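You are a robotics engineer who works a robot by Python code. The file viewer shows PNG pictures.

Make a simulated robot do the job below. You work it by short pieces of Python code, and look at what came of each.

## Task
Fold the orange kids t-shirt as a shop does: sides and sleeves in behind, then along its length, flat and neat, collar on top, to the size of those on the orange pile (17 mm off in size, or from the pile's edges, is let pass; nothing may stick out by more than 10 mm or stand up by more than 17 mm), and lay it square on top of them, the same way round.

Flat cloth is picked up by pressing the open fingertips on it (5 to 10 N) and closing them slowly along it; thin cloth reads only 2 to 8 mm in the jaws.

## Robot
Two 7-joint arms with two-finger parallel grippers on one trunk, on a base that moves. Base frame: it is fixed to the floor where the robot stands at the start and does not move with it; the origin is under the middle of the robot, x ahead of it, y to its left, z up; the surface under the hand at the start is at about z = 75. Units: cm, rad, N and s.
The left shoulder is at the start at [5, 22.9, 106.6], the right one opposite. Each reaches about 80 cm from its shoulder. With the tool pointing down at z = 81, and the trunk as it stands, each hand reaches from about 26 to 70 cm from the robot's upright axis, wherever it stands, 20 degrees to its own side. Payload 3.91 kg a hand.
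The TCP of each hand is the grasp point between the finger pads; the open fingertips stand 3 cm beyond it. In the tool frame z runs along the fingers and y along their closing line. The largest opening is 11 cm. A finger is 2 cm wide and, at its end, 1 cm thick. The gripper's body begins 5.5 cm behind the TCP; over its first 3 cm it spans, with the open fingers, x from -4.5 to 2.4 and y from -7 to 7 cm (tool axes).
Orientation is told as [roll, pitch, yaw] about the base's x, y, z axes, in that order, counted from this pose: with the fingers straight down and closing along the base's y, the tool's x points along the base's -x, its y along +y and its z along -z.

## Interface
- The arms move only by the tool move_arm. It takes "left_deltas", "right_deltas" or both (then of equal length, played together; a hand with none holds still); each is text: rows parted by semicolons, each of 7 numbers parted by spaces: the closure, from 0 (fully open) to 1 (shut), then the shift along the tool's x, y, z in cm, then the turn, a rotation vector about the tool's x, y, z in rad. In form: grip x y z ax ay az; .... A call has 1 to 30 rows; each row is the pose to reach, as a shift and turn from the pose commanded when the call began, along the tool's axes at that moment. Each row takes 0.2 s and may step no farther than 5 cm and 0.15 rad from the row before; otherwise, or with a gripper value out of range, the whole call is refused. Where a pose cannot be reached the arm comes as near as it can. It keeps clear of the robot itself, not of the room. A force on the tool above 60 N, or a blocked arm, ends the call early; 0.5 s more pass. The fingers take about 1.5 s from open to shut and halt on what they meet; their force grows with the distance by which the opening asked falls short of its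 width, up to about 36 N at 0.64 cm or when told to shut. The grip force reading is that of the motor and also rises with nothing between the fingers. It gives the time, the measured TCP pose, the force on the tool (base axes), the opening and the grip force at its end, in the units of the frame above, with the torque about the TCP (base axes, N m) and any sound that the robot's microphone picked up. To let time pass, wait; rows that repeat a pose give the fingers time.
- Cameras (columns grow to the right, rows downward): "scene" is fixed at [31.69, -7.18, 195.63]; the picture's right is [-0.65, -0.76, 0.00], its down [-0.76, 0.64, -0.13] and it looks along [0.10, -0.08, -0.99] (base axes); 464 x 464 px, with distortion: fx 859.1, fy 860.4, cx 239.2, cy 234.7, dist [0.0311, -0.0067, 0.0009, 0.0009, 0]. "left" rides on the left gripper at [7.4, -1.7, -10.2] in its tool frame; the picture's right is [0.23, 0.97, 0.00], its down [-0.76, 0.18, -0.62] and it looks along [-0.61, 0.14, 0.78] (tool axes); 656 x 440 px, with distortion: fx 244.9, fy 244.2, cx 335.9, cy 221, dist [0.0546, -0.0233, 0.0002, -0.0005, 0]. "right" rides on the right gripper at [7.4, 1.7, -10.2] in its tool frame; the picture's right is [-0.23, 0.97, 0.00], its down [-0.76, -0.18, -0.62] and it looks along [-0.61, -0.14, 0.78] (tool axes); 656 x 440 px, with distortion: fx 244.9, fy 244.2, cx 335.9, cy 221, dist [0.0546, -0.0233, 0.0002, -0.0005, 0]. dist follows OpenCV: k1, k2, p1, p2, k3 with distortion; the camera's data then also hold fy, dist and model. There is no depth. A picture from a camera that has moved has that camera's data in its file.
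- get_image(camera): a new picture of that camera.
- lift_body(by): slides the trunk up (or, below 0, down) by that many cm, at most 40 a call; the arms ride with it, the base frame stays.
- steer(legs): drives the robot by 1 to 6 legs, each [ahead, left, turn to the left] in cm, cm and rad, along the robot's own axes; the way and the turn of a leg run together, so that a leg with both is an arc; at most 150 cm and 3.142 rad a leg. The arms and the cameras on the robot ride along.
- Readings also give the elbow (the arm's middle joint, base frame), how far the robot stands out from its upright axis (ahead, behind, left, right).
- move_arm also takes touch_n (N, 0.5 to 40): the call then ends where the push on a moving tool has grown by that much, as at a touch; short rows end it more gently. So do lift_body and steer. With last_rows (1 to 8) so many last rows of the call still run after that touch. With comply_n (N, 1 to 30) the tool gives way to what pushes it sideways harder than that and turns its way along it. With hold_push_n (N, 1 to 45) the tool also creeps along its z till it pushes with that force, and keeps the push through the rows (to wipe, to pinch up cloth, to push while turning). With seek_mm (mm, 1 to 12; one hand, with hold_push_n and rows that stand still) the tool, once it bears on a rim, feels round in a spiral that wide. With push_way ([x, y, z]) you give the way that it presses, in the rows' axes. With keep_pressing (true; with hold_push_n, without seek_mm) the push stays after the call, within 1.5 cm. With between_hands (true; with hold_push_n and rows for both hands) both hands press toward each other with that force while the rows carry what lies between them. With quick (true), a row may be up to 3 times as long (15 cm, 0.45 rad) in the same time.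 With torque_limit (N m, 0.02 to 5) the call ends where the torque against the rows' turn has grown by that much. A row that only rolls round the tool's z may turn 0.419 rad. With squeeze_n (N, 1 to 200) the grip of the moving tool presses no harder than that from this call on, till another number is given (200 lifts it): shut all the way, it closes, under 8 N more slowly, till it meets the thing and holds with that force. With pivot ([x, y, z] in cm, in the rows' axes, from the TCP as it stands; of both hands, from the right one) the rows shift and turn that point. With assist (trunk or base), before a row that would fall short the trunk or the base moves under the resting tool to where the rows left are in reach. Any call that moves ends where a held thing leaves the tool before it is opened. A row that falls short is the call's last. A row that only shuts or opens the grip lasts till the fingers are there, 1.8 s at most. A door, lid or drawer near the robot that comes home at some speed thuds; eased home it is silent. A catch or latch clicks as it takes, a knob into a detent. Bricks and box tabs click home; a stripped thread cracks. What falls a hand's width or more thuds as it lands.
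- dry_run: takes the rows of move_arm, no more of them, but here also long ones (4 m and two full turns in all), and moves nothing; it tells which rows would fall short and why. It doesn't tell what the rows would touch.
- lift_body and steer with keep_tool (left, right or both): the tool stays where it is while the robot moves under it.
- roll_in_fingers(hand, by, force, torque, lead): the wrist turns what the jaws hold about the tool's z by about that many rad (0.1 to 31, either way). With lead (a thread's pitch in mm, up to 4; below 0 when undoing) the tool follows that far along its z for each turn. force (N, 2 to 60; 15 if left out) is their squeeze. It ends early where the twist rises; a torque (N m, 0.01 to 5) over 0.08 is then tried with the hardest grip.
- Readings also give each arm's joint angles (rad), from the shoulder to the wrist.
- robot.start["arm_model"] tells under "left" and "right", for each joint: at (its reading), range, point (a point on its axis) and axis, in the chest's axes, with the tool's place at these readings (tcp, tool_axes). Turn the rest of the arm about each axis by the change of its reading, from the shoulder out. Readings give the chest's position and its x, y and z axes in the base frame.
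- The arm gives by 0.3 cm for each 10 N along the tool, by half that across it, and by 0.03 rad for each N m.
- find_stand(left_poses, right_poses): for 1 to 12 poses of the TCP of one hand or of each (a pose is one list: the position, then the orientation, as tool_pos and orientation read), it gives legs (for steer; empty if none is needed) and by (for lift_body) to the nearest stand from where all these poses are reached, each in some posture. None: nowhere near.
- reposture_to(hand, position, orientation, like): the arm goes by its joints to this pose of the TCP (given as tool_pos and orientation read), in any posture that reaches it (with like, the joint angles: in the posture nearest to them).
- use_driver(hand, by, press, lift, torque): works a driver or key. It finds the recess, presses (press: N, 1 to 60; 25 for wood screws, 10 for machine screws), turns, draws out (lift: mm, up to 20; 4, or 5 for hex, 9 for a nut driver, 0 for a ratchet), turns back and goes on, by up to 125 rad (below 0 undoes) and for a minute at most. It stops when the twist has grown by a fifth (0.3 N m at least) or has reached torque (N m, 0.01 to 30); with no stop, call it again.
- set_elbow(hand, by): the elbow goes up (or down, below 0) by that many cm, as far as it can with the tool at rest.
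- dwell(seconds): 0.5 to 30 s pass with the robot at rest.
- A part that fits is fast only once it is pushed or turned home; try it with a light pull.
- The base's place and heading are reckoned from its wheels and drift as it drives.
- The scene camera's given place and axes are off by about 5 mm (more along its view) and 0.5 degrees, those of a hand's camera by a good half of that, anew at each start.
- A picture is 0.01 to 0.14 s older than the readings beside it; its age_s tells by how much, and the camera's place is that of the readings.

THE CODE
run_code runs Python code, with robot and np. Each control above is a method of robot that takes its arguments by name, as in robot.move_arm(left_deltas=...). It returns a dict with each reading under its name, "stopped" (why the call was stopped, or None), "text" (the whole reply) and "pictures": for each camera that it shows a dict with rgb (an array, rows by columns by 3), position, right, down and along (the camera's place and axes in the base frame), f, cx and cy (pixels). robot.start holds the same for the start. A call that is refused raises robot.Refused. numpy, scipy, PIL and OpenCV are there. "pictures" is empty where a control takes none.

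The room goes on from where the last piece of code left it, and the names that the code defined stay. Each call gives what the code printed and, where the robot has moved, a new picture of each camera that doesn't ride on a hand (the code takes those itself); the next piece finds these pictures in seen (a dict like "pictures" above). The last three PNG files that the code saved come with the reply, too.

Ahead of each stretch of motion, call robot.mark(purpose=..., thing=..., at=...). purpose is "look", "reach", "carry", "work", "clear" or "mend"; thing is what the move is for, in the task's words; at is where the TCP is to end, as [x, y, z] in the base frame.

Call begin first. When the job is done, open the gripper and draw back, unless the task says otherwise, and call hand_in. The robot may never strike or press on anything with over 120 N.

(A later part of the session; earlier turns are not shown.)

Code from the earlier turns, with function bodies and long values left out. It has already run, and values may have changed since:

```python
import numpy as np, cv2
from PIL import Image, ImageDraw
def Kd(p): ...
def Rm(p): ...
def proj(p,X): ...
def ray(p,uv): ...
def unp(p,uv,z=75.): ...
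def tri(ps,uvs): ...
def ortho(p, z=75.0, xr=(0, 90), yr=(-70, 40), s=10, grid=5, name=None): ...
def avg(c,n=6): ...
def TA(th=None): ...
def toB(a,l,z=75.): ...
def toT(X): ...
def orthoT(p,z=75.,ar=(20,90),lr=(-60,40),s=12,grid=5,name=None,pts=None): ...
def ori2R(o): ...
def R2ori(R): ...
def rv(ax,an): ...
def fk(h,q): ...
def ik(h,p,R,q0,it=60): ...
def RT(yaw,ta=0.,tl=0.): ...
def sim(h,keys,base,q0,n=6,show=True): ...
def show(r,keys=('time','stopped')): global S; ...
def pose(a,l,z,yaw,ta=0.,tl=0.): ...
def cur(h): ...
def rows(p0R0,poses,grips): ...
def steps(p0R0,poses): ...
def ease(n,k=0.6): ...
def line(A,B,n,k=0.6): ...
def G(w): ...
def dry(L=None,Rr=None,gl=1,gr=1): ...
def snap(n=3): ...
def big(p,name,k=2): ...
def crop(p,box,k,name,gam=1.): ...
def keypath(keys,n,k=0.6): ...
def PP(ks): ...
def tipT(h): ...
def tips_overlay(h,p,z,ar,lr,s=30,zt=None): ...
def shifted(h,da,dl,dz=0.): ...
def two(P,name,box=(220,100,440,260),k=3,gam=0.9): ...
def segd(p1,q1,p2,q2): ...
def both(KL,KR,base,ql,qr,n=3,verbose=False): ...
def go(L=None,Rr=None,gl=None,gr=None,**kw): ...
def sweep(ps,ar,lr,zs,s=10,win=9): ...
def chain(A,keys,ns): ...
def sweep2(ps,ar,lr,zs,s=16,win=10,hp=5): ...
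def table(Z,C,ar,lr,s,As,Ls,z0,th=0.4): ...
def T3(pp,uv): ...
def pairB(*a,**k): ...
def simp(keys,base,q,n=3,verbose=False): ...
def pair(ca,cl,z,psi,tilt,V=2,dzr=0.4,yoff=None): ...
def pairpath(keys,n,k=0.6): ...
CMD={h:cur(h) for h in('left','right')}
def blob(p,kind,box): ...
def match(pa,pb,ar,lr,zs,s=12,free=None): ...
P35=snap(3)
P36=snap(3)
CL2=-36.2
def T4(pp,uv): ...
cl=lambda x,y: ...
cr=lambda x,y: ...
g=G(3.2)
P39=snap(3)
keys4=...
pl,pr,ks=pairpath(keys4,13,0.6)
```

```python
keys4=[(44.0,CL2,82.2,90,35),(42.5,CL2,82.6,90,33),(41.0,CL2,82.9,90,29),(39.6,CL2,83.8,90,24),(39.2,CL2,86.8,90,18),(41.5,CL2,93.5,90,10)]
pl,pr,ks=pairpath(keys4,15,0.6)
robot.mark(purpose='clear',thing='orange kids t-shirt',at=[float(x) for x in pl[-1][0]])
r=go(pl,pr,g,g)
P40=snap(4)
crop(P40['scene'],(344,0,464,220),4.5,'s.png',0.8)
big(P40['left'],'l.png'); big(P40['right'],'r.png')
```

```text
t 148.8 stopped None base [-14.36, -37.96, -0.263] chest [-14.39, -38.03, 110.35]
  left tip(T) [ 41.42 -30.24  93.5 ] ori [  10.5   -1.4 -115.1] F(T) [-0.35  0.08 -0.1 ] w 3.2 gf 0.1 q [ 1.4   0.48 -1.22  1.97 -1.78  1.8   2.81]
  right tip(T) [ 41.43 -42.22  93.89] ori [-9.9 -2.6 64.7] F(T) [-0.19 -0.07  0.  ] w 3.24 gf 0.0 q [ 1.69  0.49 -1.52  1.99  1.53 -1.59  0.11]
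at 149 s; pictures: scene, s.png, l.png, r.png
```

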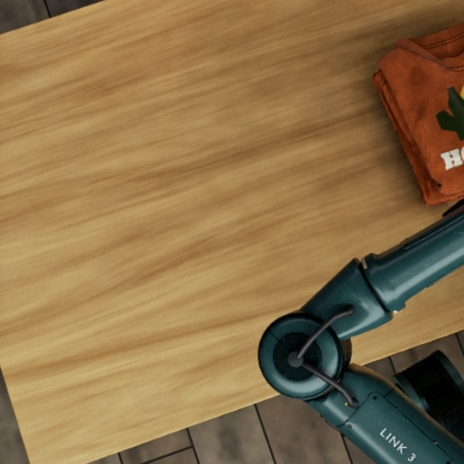

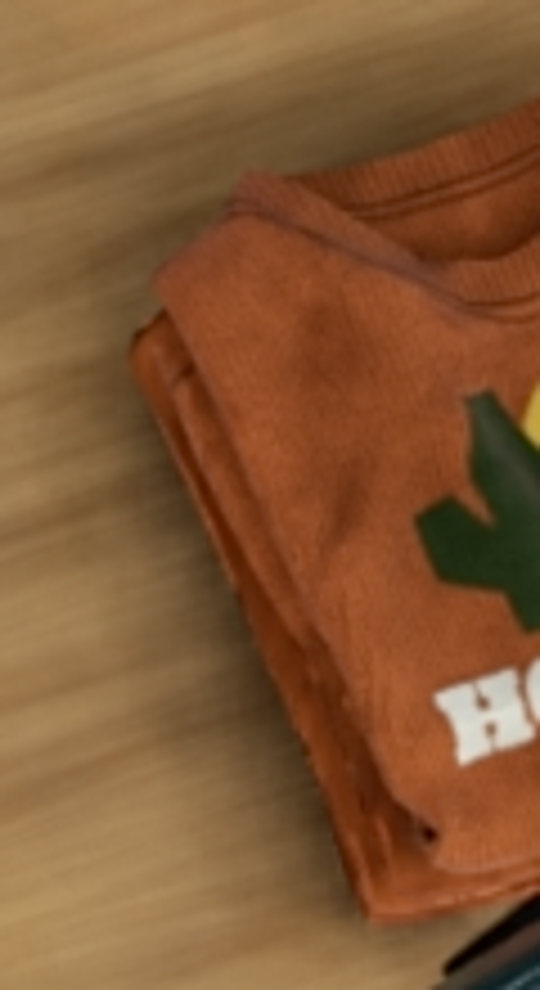

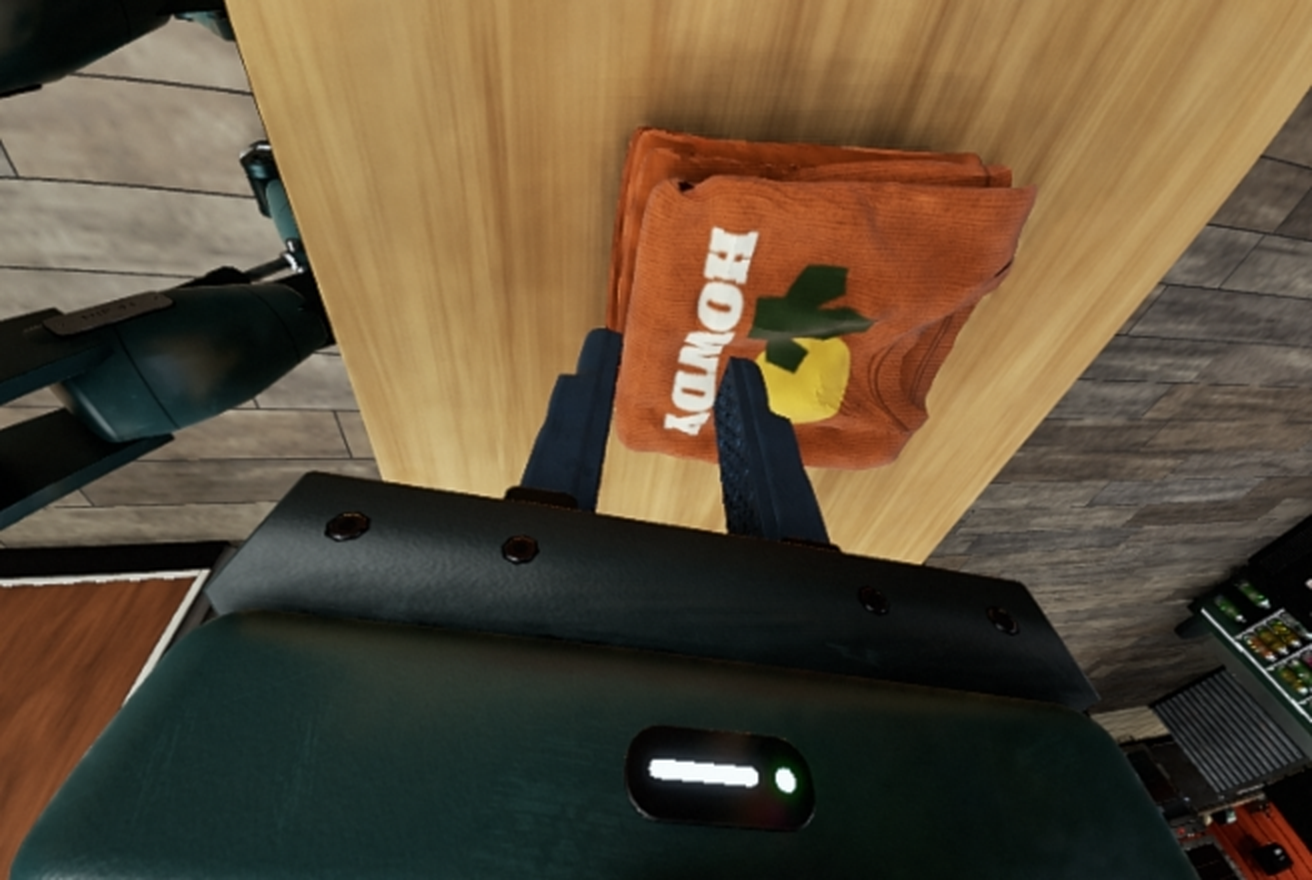

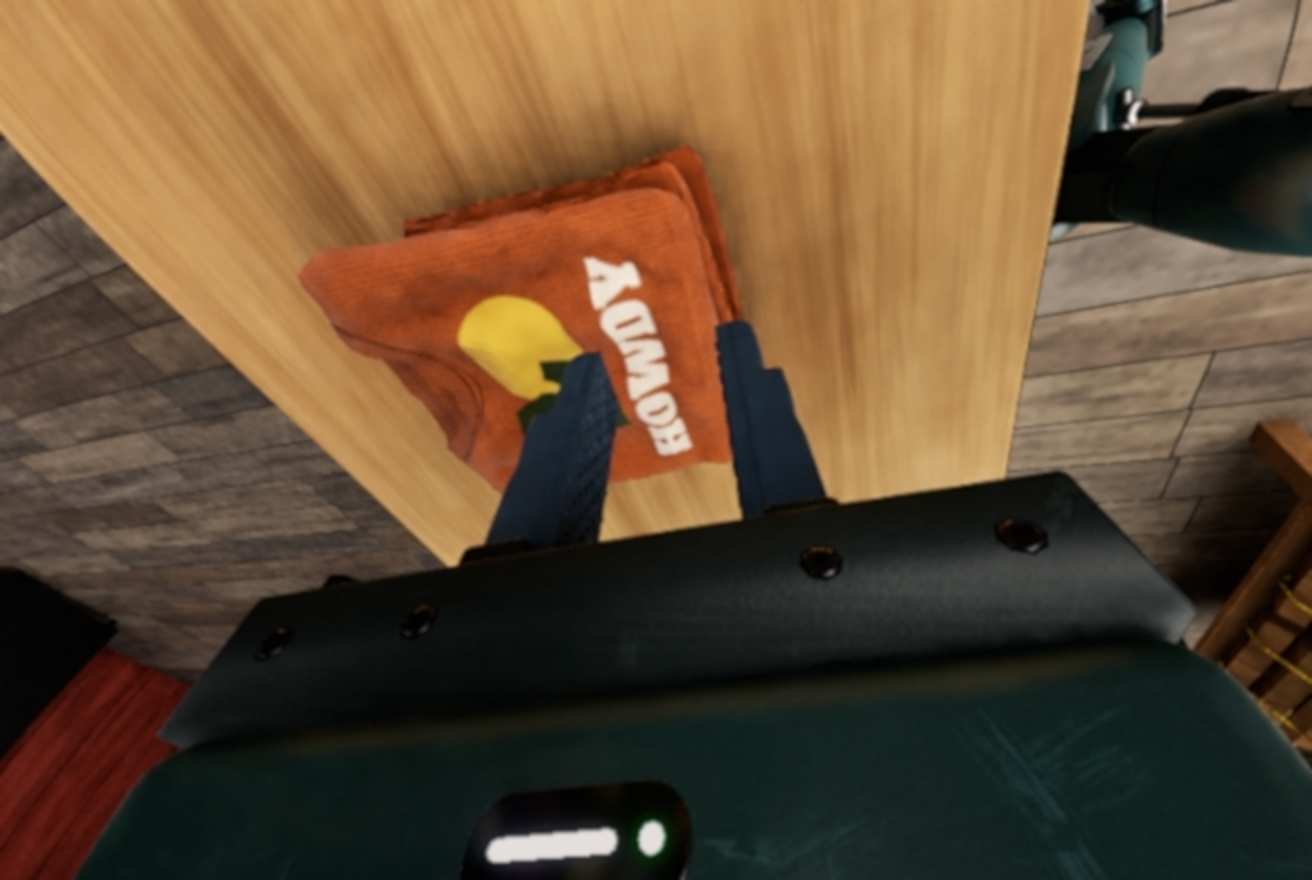

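```python
a=orthoT(P40['left'],82.3,(37,69),(-49,-22),25,grid=2); b=orthoT(P40['right'],82.7,(37,69),(-49,-22),25,grid=2)
Image.fromarray(np.hstack([a,b])).save('o.png')
crop(P40['left'],(295,50,530,245),5.5,'l.png',0.85); crop(P40['right'],(140,60,385,255),5.5,'r.png',0.85)
```

```text
at 149 s; pictures: o.png, l.png, r.png
```

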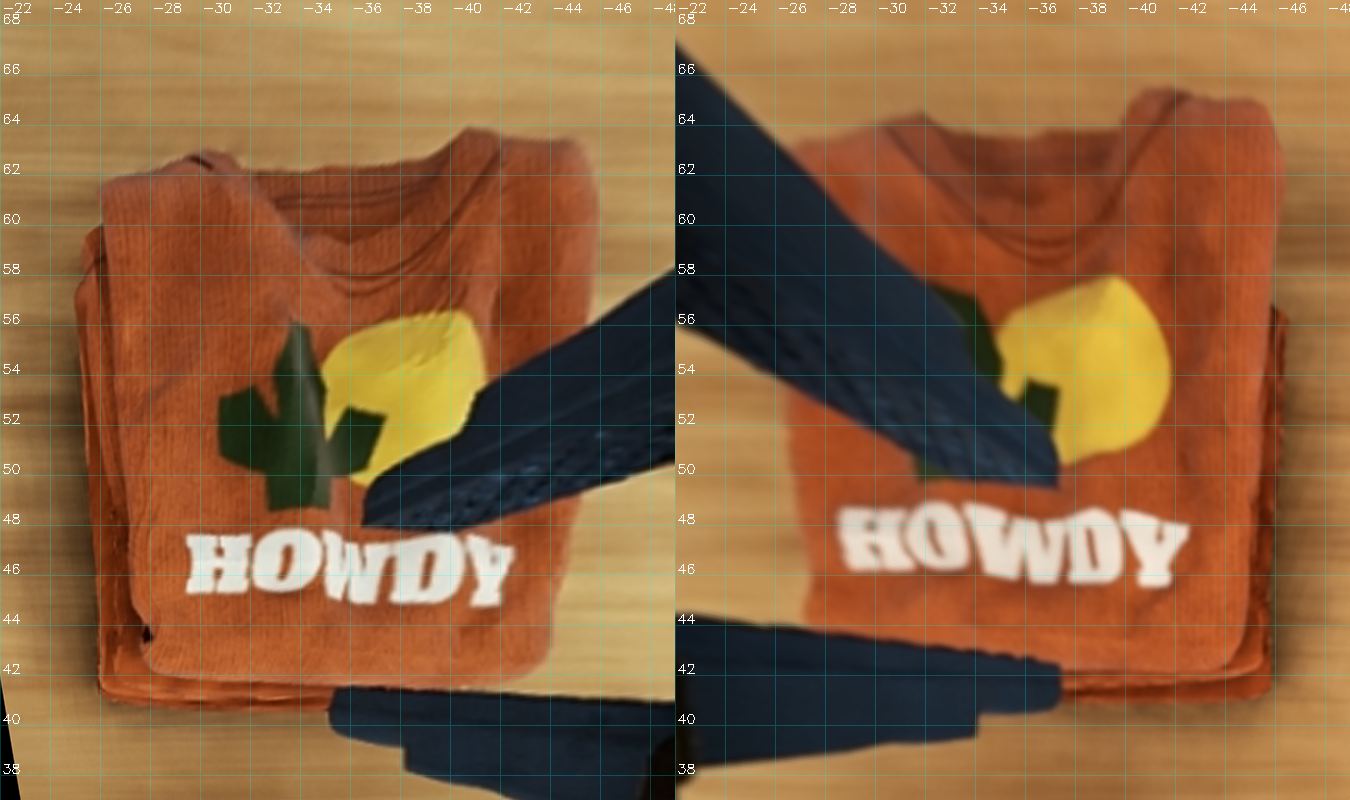

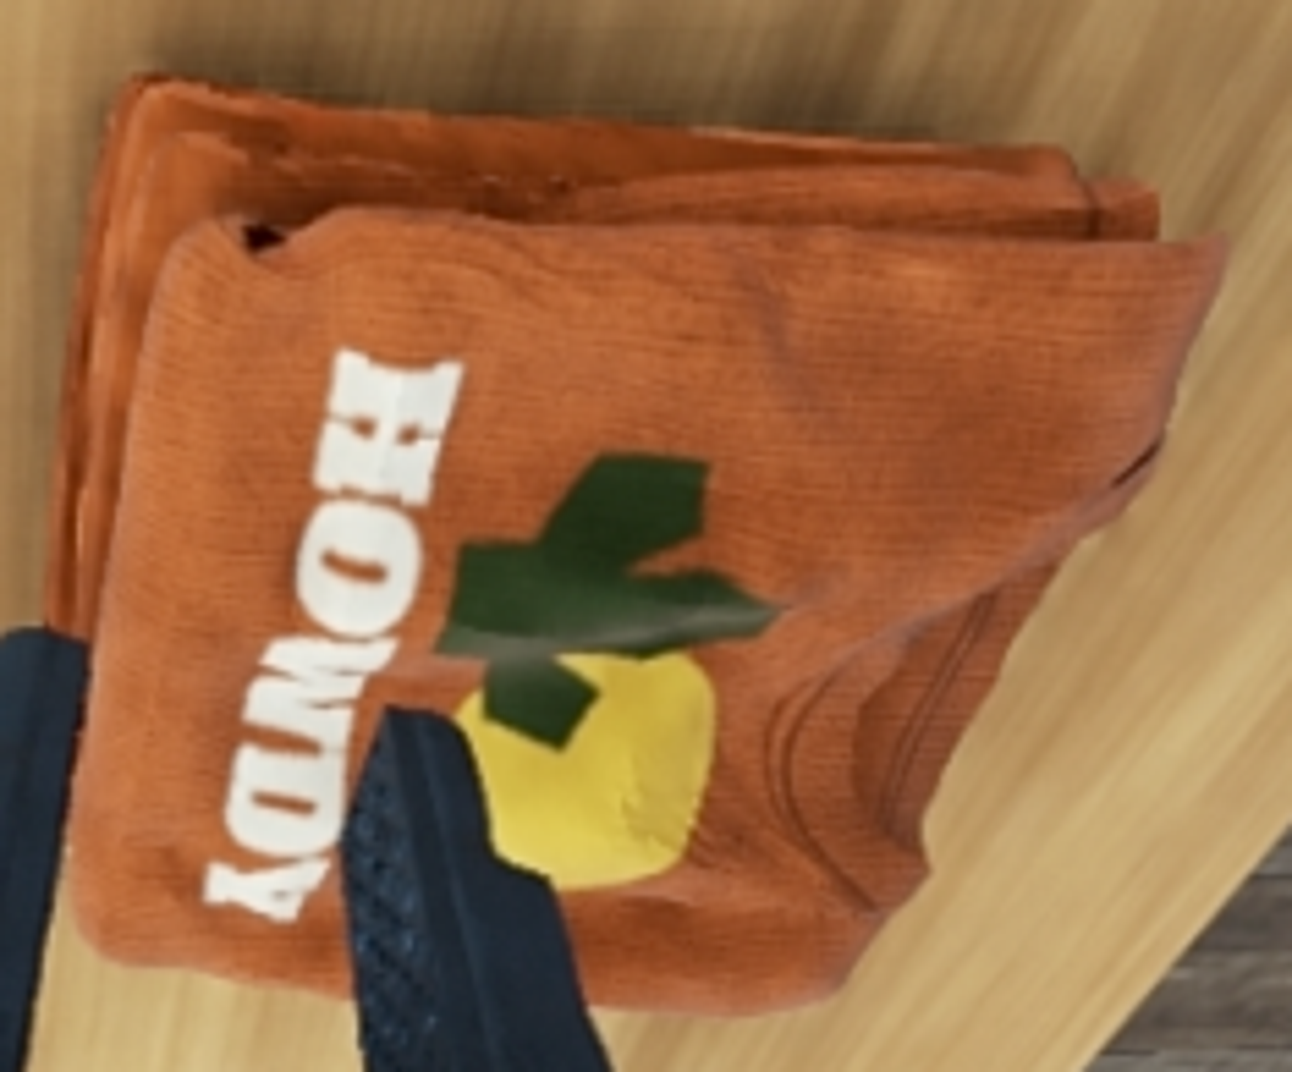

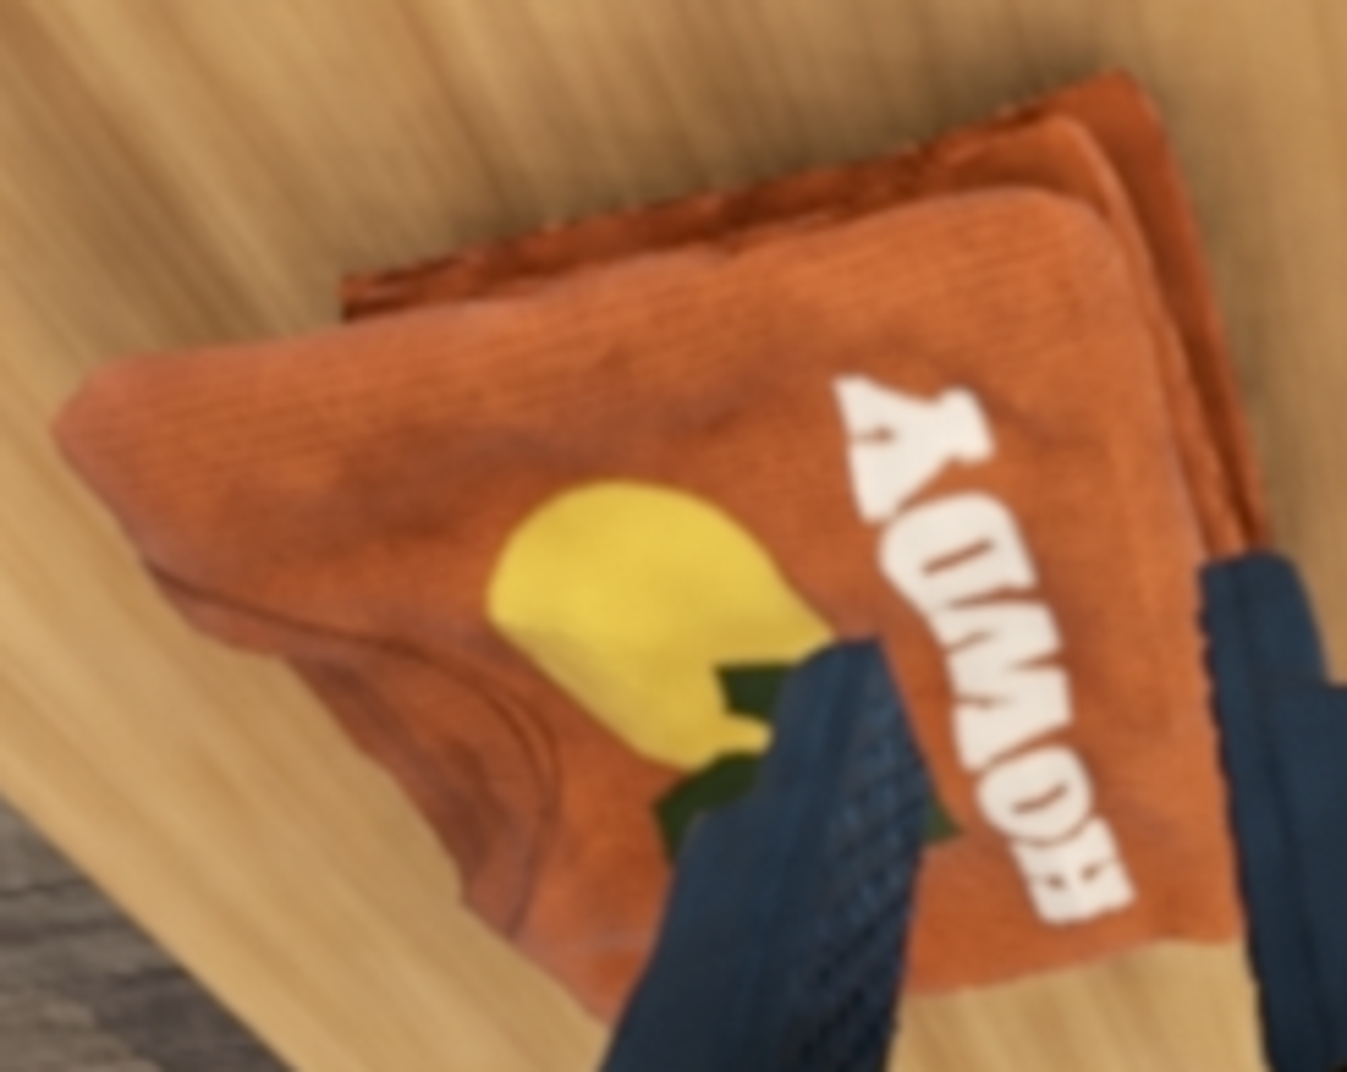

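```python
cl=lambda x,y:(295+x/5.5-0.41,50+y/5.5-0.41); cr=lambda x,y:(140+x/5.5-0.41,60+y/5.5-0.41); cs=lambda x,y:(344+x/4.5-0.39,y/4.5-0.39)
F={'Htl':((465,362),(1040,920),(435,692)),'Hbl':((340,350),(1135,903),(460,767)),'Ytr':((295,922),(835,380),None),'Ybr':((207,912),(975,395),None),
'O':((355,567),(1035,805),None),'D':((283,802),(955,555),None),'carm':((560,750),(718,667),None),'cbase':((460,545),(960,832),(530,630)),
'Rtip':((930,868),(195,632),None),'Rseam':((880,915),(140,555),None),'Ltip':((1125,510),(460,900),(250,172)),'neck':((770,740),(560,775),None),
'clarm1':((710,462),None,(413,517)),'clarm2':((600,455),None,(440,580)),'ctop':((735,577),None,(465,398)),'Lsh':((1227,235),None,(152,280)),'nick':((260,237),None,(428,833))}
for n,(a,b,c) in F.items():
    out=[n]
    if b: out.append(('LR',)+T4([P40['left'],P40['right']],[cl(*a),cr(*b)]))
    if c: out.append(('LS',)+T4([P40['left'],P40['scene']],[cl(*a),cs(*c)]))
    print(out)
for h in('left','right'): print(h,toT(np.array(P40[h]['position'])))
```

```text
['Htl', ('LR', array([ 47.91, -29.26,  83.17]), array([0.58, 0.58])), ('LS', array([ 47.01, -28.88,  83.83]), array([0.07, 0.07]))]
['Hbl', ('LR', array([ 45.57, -29.28,  83.08]), array([0.48, 0.48])), ('LS', array([ 44.58, -28.6 ,  84.63]), array([0.14, 0.14]))]
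['Ytr', ('LR', array([ 47.55, -42.54,  82.56]), array([0.45, 0.45]))]
['Ybr', ('LR', array([ 45.06, -41.79,  83.03]), array([0.32, 0.32]))]
['O', ('LR', array([ 46.68, -32.97,  83.51]), array([0.56, 0.56]))]
['D', ('LR', array([ 46.51, -38.84,  82.84]), array([0.49, 0.49]))]
['carm', ('LR', array([ 52.78, -37.41,  82.63]), array([0.56, 0.56]))]
['cbase', ('LR', array([ 48.72, -32.46,  83.37]), array([0.59, 0.59])), ('LS', array([ 47.8 , -32.05,  83.98]), array([0.01, 0.01]))]
['Rtip', ('LR', array([ 64.64, -40.85,  82.46]), array([0.7, 0.7]))]
['Rseam', ('LR', array([ 64.41, -42.72,  82.27]), array([0.82, 0.82]))]
['Ltip', ('LR', array([ 64.7 , -31.48,  81.56]), array([0.7, 0.7])), ('LS', array([ 64.58, -30.92,  80.58]), array([0.63, 0.63]))]
['neck', ('LR', array([ 56.99, -36.25,  83.86]), array([0.66, 0.66]))]
['clarm1', ('LS', array([ 52.16, -30.15,  83.8 ]), array([0.05, 0.05]))]
['clarm2', ('LS', array([ 50.15, -30.31,  83.51]), array([0.05, 0.05]))]
['ctop', ('LS', array([ 55.6 , -33.67,  81.06]), array([0.08, 0.08]))]
['Lsh', ('LS', array([ 62.1 , -25.96,  81.62]), array([0.01, 0.01]))]
['nick', ('LS', array([ 43.26, -27.42,  83.38]), array([0.19, 0.19]))]
left [ 37.89 -22.28 106.07]
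right [ 36.92 -49.83 106.24]
at 149 s; pictures: none, as the robot has not moved
```

```python
print(P40['left'].keys())
AR,LR_=(24,86),(-72,0)
def hp(im,s1=1.0,s2=10):
    g_=im[...,1].astype(np.float32); g_=np.log(g_+5); return cv2.GaussianBlur(g_,(0,0),s1)-cv2.GaussianBlur(g_,(0,0),s2)
oL=orthoT(P40['left'],74.8,AR,LR_,8,grid=0); oR=orthoT(P40['right'],74.8,AR,LR_,8,grid=0); oS=orthoT(P40['scene'],74.8,AR,LR_,8,grid=0)
v=lambda x:np.clip(128+hp(x)*1500,0,255).astype(np.uint8)
Image.fromarray(np.vstack([np.hstack([oL,oR,oS]),np.dstack([np.hstack([v(oL),v(oR),v(oS)])]*3)])).save('o.png')
```

```text
dict_keys(['position', 'right', 'down', 'along', 'f', 'cx', 'cy', 'fy', 'dist', 'model', 'age_s', 'rgb'])
at 149 s; pictures: o.png
```

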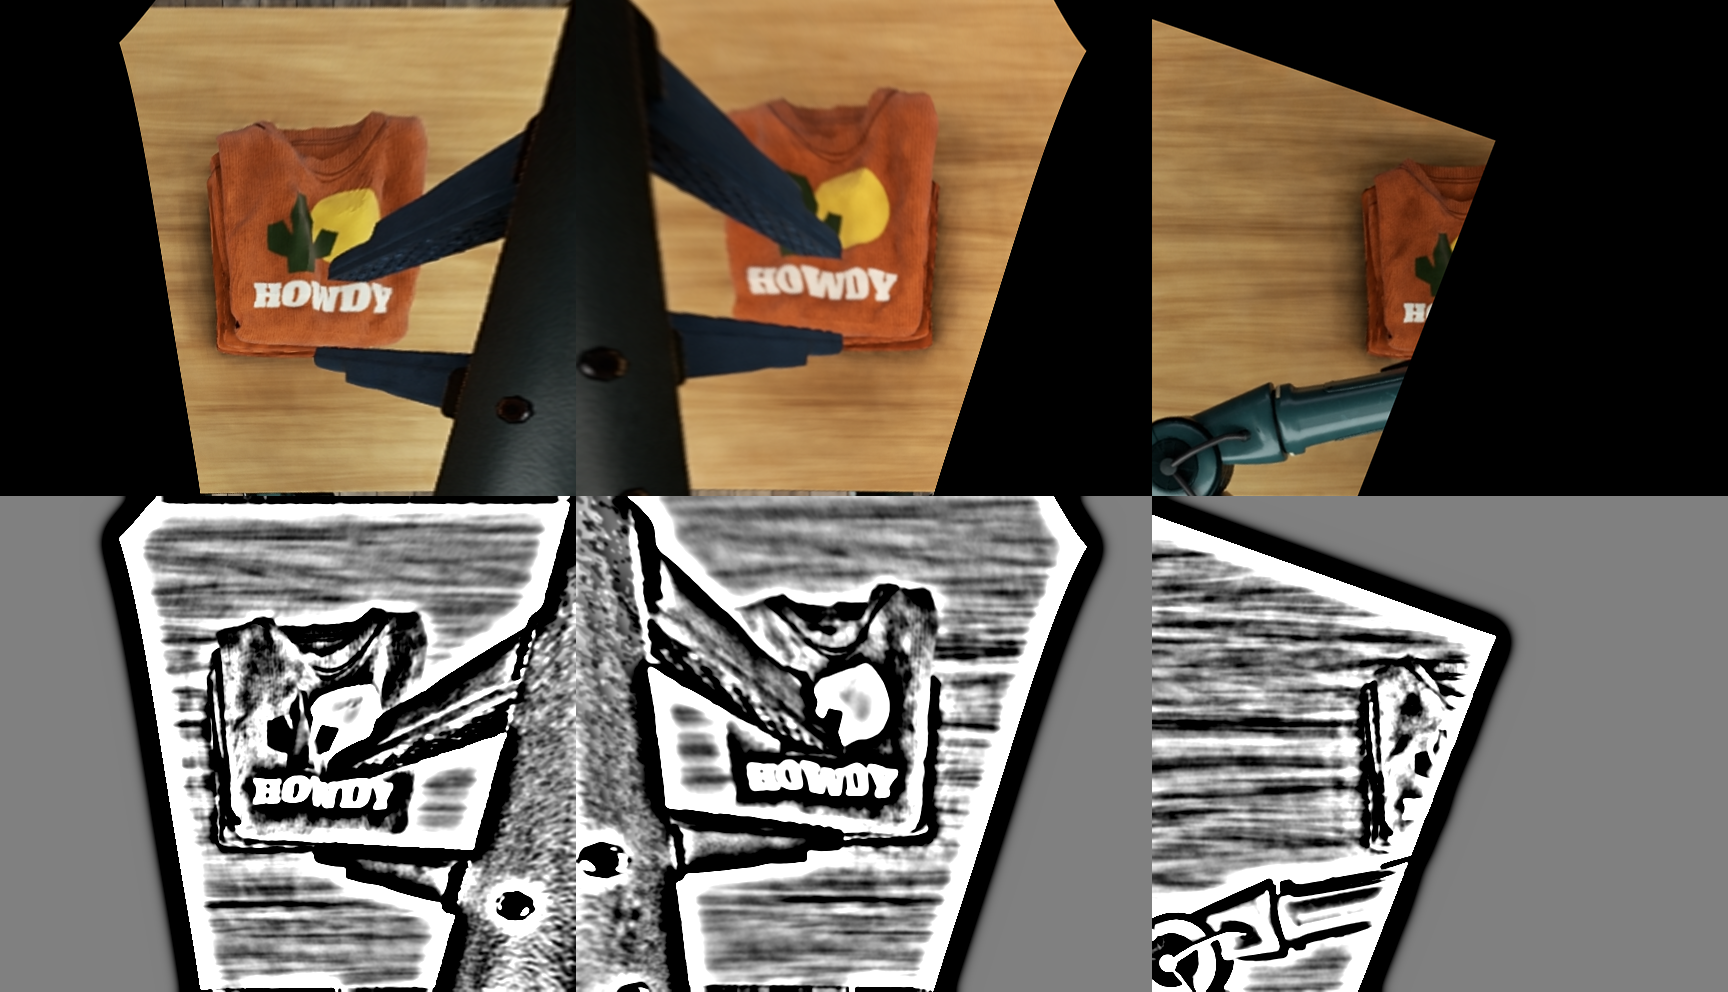

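```python
def gridcrop(p,box,k,name,gam=0.85,step=20):
    a=(255*(p['rgb']/255.)**gam).astype(np.uint8)
    im=np.array(Image.fromarray(a).crop(box).resize((int((box[2]-box[0])*k),int((box[3]-box[1])*k)),Image.BICUBIC))
    if name: Image.fromarray(im).save(name)
    return im
gridcrop(P39['left'],(320,70,520,280),6,'l.png'); gridcrop(P39['right'],(140,70,340,280),6,'r.png'); gridcrop(P40['scene'],(364,10,464,210),6,'s.png')
```

```text
at 149 s; pictures: l.png, r.png, s.png
```

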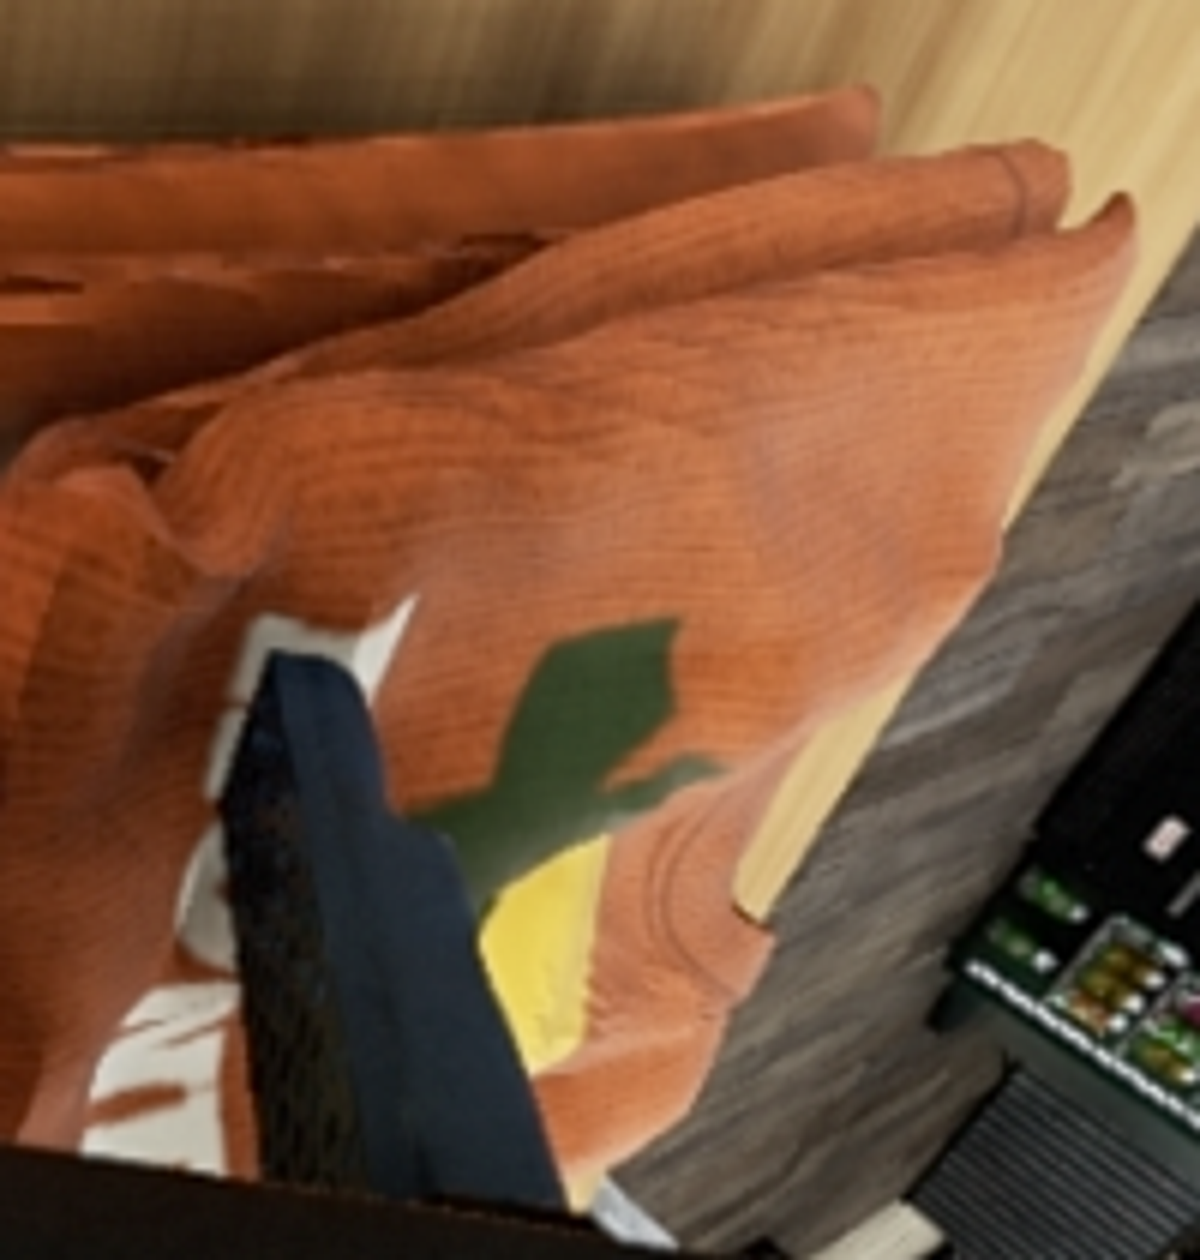

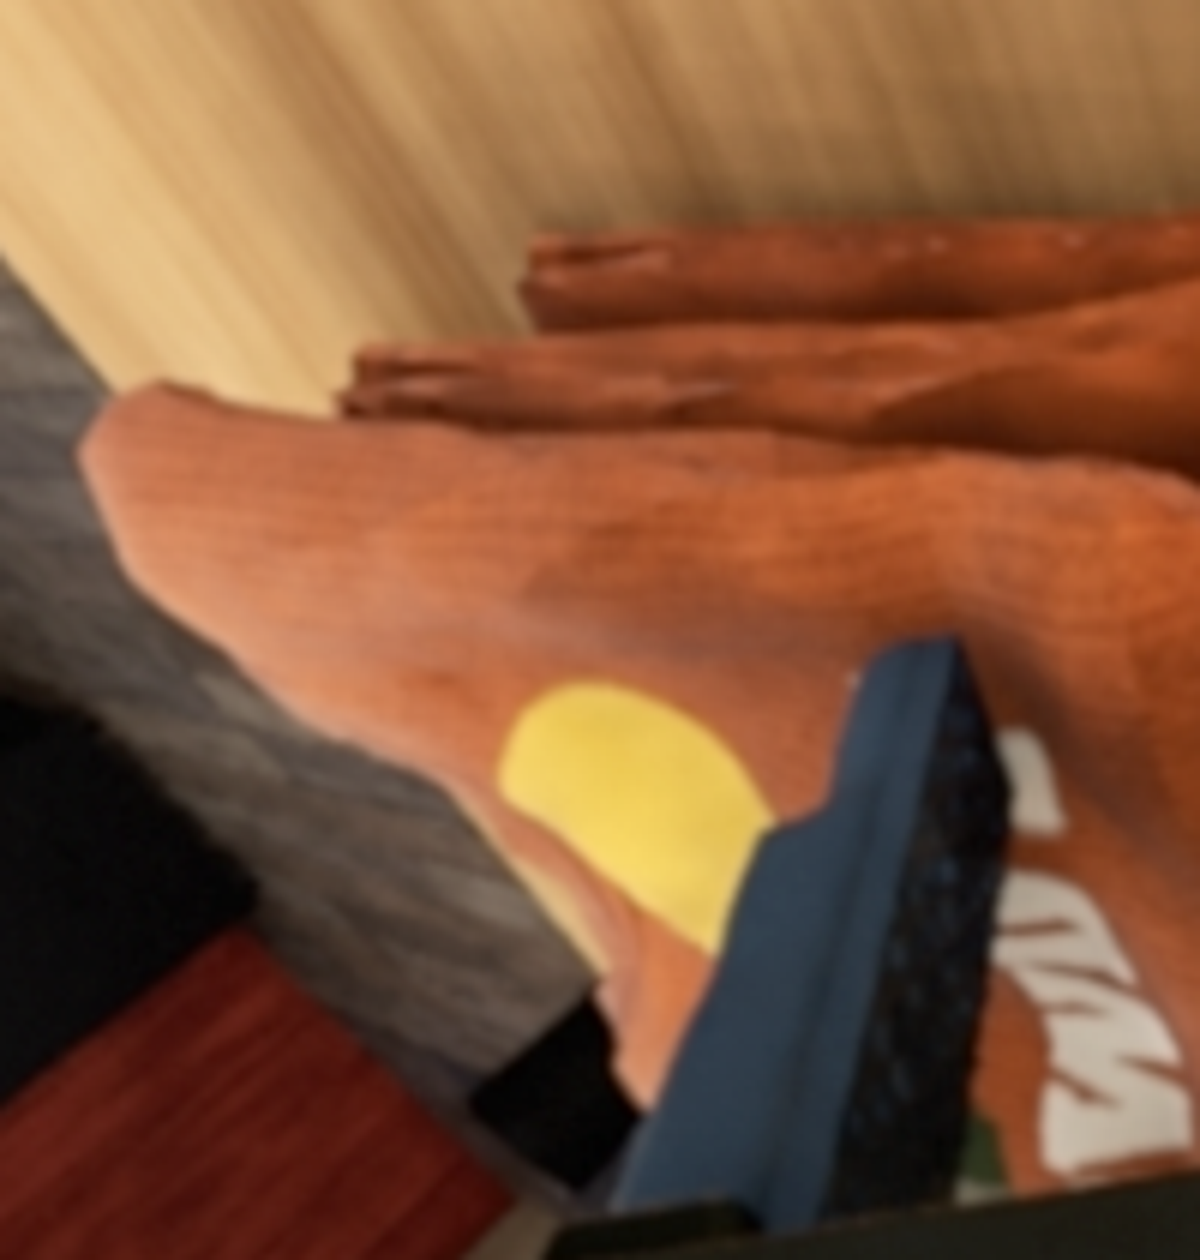

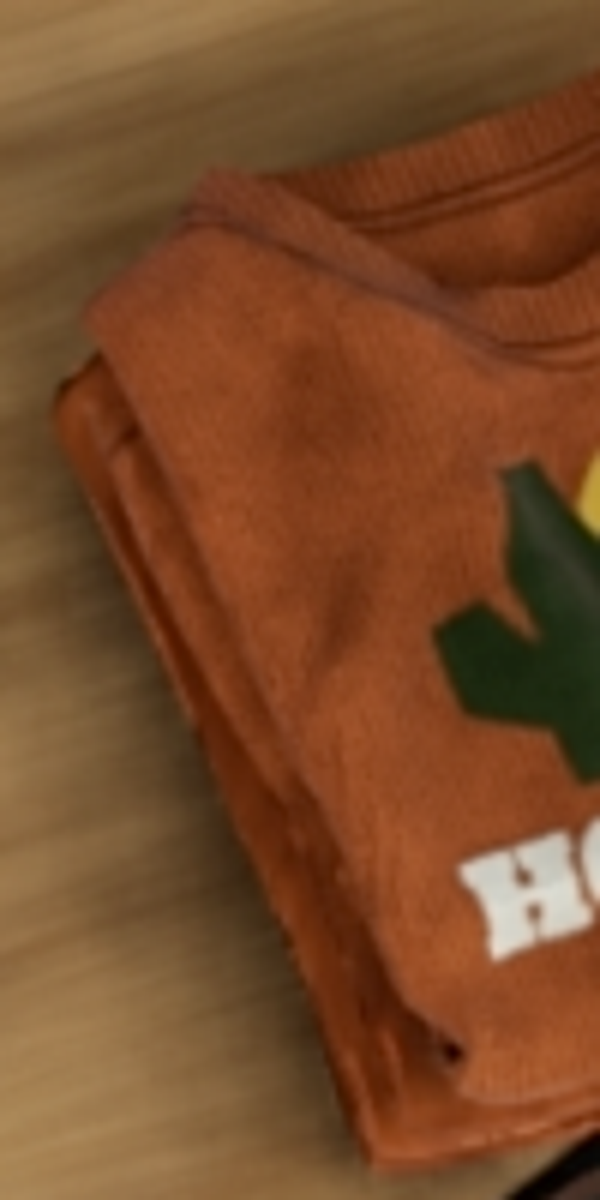

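```python
from scipy.optimize import least_squares
from scipy.spatial.transform import Rotation as Ro
c39=lambda x,y:(320+x/6-0.42,70+y/6-0.42); c40s=lambda x,y:(364+x/6-0.42,10+y/6-0.42); h2=lambda x,y:(x/2-0.25,y/2-0.25)
VW={'40L':P40['left'],'40R':P40['right'],'40S':P40['scene'],'39L':P39['left'],'39R':P39['right'],'35L':P35['left'],'35R':P35['right'],'36L':P36['left'],'36R':P36['right'],'36S':P36['scene'],'35S':P35['scene']}
OB={'Htl':{'40L':cl(465,362),'40R':cr(1040,920),'40S':c40s(458,865)},
'Hbl':{'40L':cl(340,350),'40R':cr(1135,903),'40S':c40s(493,960)},
'Ytr':{'40L':cl(295,922),'40R':cr(835,380)},'Ybr':{'40L':cl(207,912),'40R':cr(975,395)},
'O':{'40L':cl(355,567),'40R':cr(1035,805)},'D':{'40L':cl(283,802),'40R':cr(955,555)},
'carm':{'40L':cl(560,750),'40R':cr(718,667)},
'cbase':{'40L':cl(460,545),'40R':cr(960,832),'40S':c40s(582,780)},
'Rtip':{'40L':cl(930,868),'40R':cr(195,632),'39L':c39(775,938)},
'Rseam':{'40L':cl(880,915),'40R':cr(140,555),'39L':c39(735,997)},
'Ltip':{'40R':cr(460,900),'40S':c40s(215,168)},
'clarm1':{'40L':cl(710,462),'40S':c40s(432,632),'39L':c39(680,618)},
'clarm2':{'40L':cl(600,455),'40S':c40s(468,713),'39L':c39(555,645)},
'crotch':{'40L':cl(628,573),'40S':c40s(538,637),'39L':c39(603,785)},
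'armpit':{'40L':cl(538,543),'40S':c40s(552,728),'39L':c39(492,790)},
'clarm3':{'40L':cl(703,537),'40S':c40s(483,600),'39L':c39(675,705)},
'ctopR':{'40L':cl(785,607),'40S':c40s(530,460),'39L':c39(735,770),'40R':cr(652,803)},
'Lsh':{'40L':cl(1227,235),'40S':c40s(85,315),'39L':c39(1125,192)},
'nick':{'40L':cl(260,237),'40S':c40s(452,1052)},
'hemst':{'40L':cl(1078,178),'40S':c40s(105,445),'39L':c39(1000,155)},
'p_tipL':{'35L':h2(343,183),'35R':h2(986,346)},'p_tipR':{'35L':h2(385,372),'35R':h2(1006,146)},
'p_shL':{'35L':h2(262,75),'35R':h2(1018,402)},
}
def adj(p,d):
    q=dict(p); R=Rm(p)  # rows: right, down, along
    q['position']=np.array(p['position'])+R.T@d[:3]
    R2=Ro.from_rotvec(d[3:6]).as_matrix()@R
    q['right'],q['down'],q['along']=R2; return q
def cams(x):
    out={}
    for i,(k,p) in enumerate(VW.items()):
        j='LRS'.index(k[-1]); q=adj(p,x[6*j:6*j+6])
        if j==0: q['position']=q['position']+x[18:21]
        if j==1: q['position']=q['position']+x[21:24]
        if j==2: q['position']=q['position']+x[24:27]
        if j<2: q=adj(q,x[27+6*i:33+6*i])
        out[k]=q
    return out
NP_=27+6*len(VW)
sig=np.r_[[.25]*3,[.005]*3,[.25]*3,[.005]*3,[.5]*3,[.009]*3,[.3]*3,[.3]*3,[.5,.5,.05],np.tile([.07]*3+[.002]*3,len(VW))]
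def bundle(OB):
    names=list(OB); X0=[tri([VW[k] for k in OB[n]],list(OB[n].values()))[0] for n in names]
    def res(x):
        C=cams(x[:NP_]); r=[x[:NP_]/sig]
        for i,n in enumerate(names):
            X=x[NP_+3*i:NP_+3*i+3]
            for k,uv in OB[n].items(): r.append((proj(C[k],X[None])[0]-uv)/(0.5 if k[-1]=='S' else 0.8))
        return np.concatenate(r)
    s=least_squares(res,np.r_[np.zeros(NP_),np.ravel(X0)],loss='soft_l1',x_scale=np.r_[sig,np.ones(3*len(names))*0.3])
    C=cams(s.x[:NP_])
    for i,n in enumerate(names):
        X=s.x[NP_+3*i:NP_+3*i+3]; print(n,toT(X).round(2),[round(float(np.linalg.norm(proj(C[k],X[None])[0]-uv)),1) for k,uv in OB[n].items()])
    print(np.round(s.x[:27],3)); return C,s
C,sol=bundle(OB)
for ar,lr in(((43,47),(-34,-28)),((43,47),(-42,-36)),((47,55),(-37,-29)),((48,56),(-42,-35))):
    print(ar,lr,'pile top 36L/36R',match(C['36L'],C['36R'],ar,lr,np.arange(77,84,.1)))
```

```text
Htl [ 47.5  -29.63  83.64] [0.3, 0.7, 0.1]
Hbl [ 45.26 -29.67  83.51] [0.1, 0.2, 0.1]
Ytr [ 46.96 -42.49  83.53] [0.3, 0.2]
Ybr [ 44.55 -41.81  83.97] [1.1, 0.6]
O [ 46.28 -33.28  84.08] [0.6, 0.7]
D [ 46.04 -38.97  83.66] [0.3, 0.2]
carm [ 52.1  -37.53  83.41] [0.3, 0.2]
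cbase [ 48.33 -32.78  83.93] [1.0, 0.3, 0.4]
Rtip [ 63.41 -40.76  83.33] [0.6, 0.3, 1.0]
Rseam [ 63.21 -42.54  83.23] [1.0, 0.5, 0.1]
Ltip [ 65.   -30.77  81.1 ] [0.2, 0.1]
clarm1 [ 52.66 -30.89  83.72] [0.7, 0.2, 0.2]
clarm2 [ 50.71 -31.11  83.35] [0.2, 0.1, 0.0]
crotch [ 51.66 -32.92  84.26] [0.5, 0.2, 0.1]
armpit [ 49.69 -32.61  83.97] [0.5, 0.3, 0.7]
clarm3 [ 52.92 -32.11  84.07] [1.0, 0.2, 0.4]
ctopR [ 55.67 -33.97  83.94] [3.1, 2.1, 1.2, 5.9]
Lsh [ 62.4  -26.46  82.1 ] [0.4, 0.1, 0.4]
nick [ 43.64 -28.19  83.19] [0.2, 0.1]
hemst [ 59.51 -26.07  81.38] [1.6, 0.3, 0.5]
p_tipL [ 63.93 -30.45  79.88] [0.4, 0.5]
p_tipR [ 63.98 -40.4   80.02] [0.4, 0.3]
p_shL [ 62.08 -26.73  79.85] [0.1, 0.1]
[-0.01  0.34 -0.12  0.    0.   -0.    0.2  -0.09  0.45 -0.   -0.    0.    0.11 -0.09 -0.02 -0.   -0.    0.01  0.03 -0.17  0.23 -0.03  0.27 -0.25 -0.01 -0.15  0.  ]
(43, 47) (-34, -28) pile top 36L/36R (81.1, 0.83)
(43, 47) (-42, -36) pile top 36L/36R (80.9, 0.83)
(47, 55) (-37, -29) pile top 36L/36R (80.6, 0.96)
(48, 56) (-42, -35) pile top 36L/36R (80.7, 0.96)
at 149 s; pictures: none, as the robot has not moved
```

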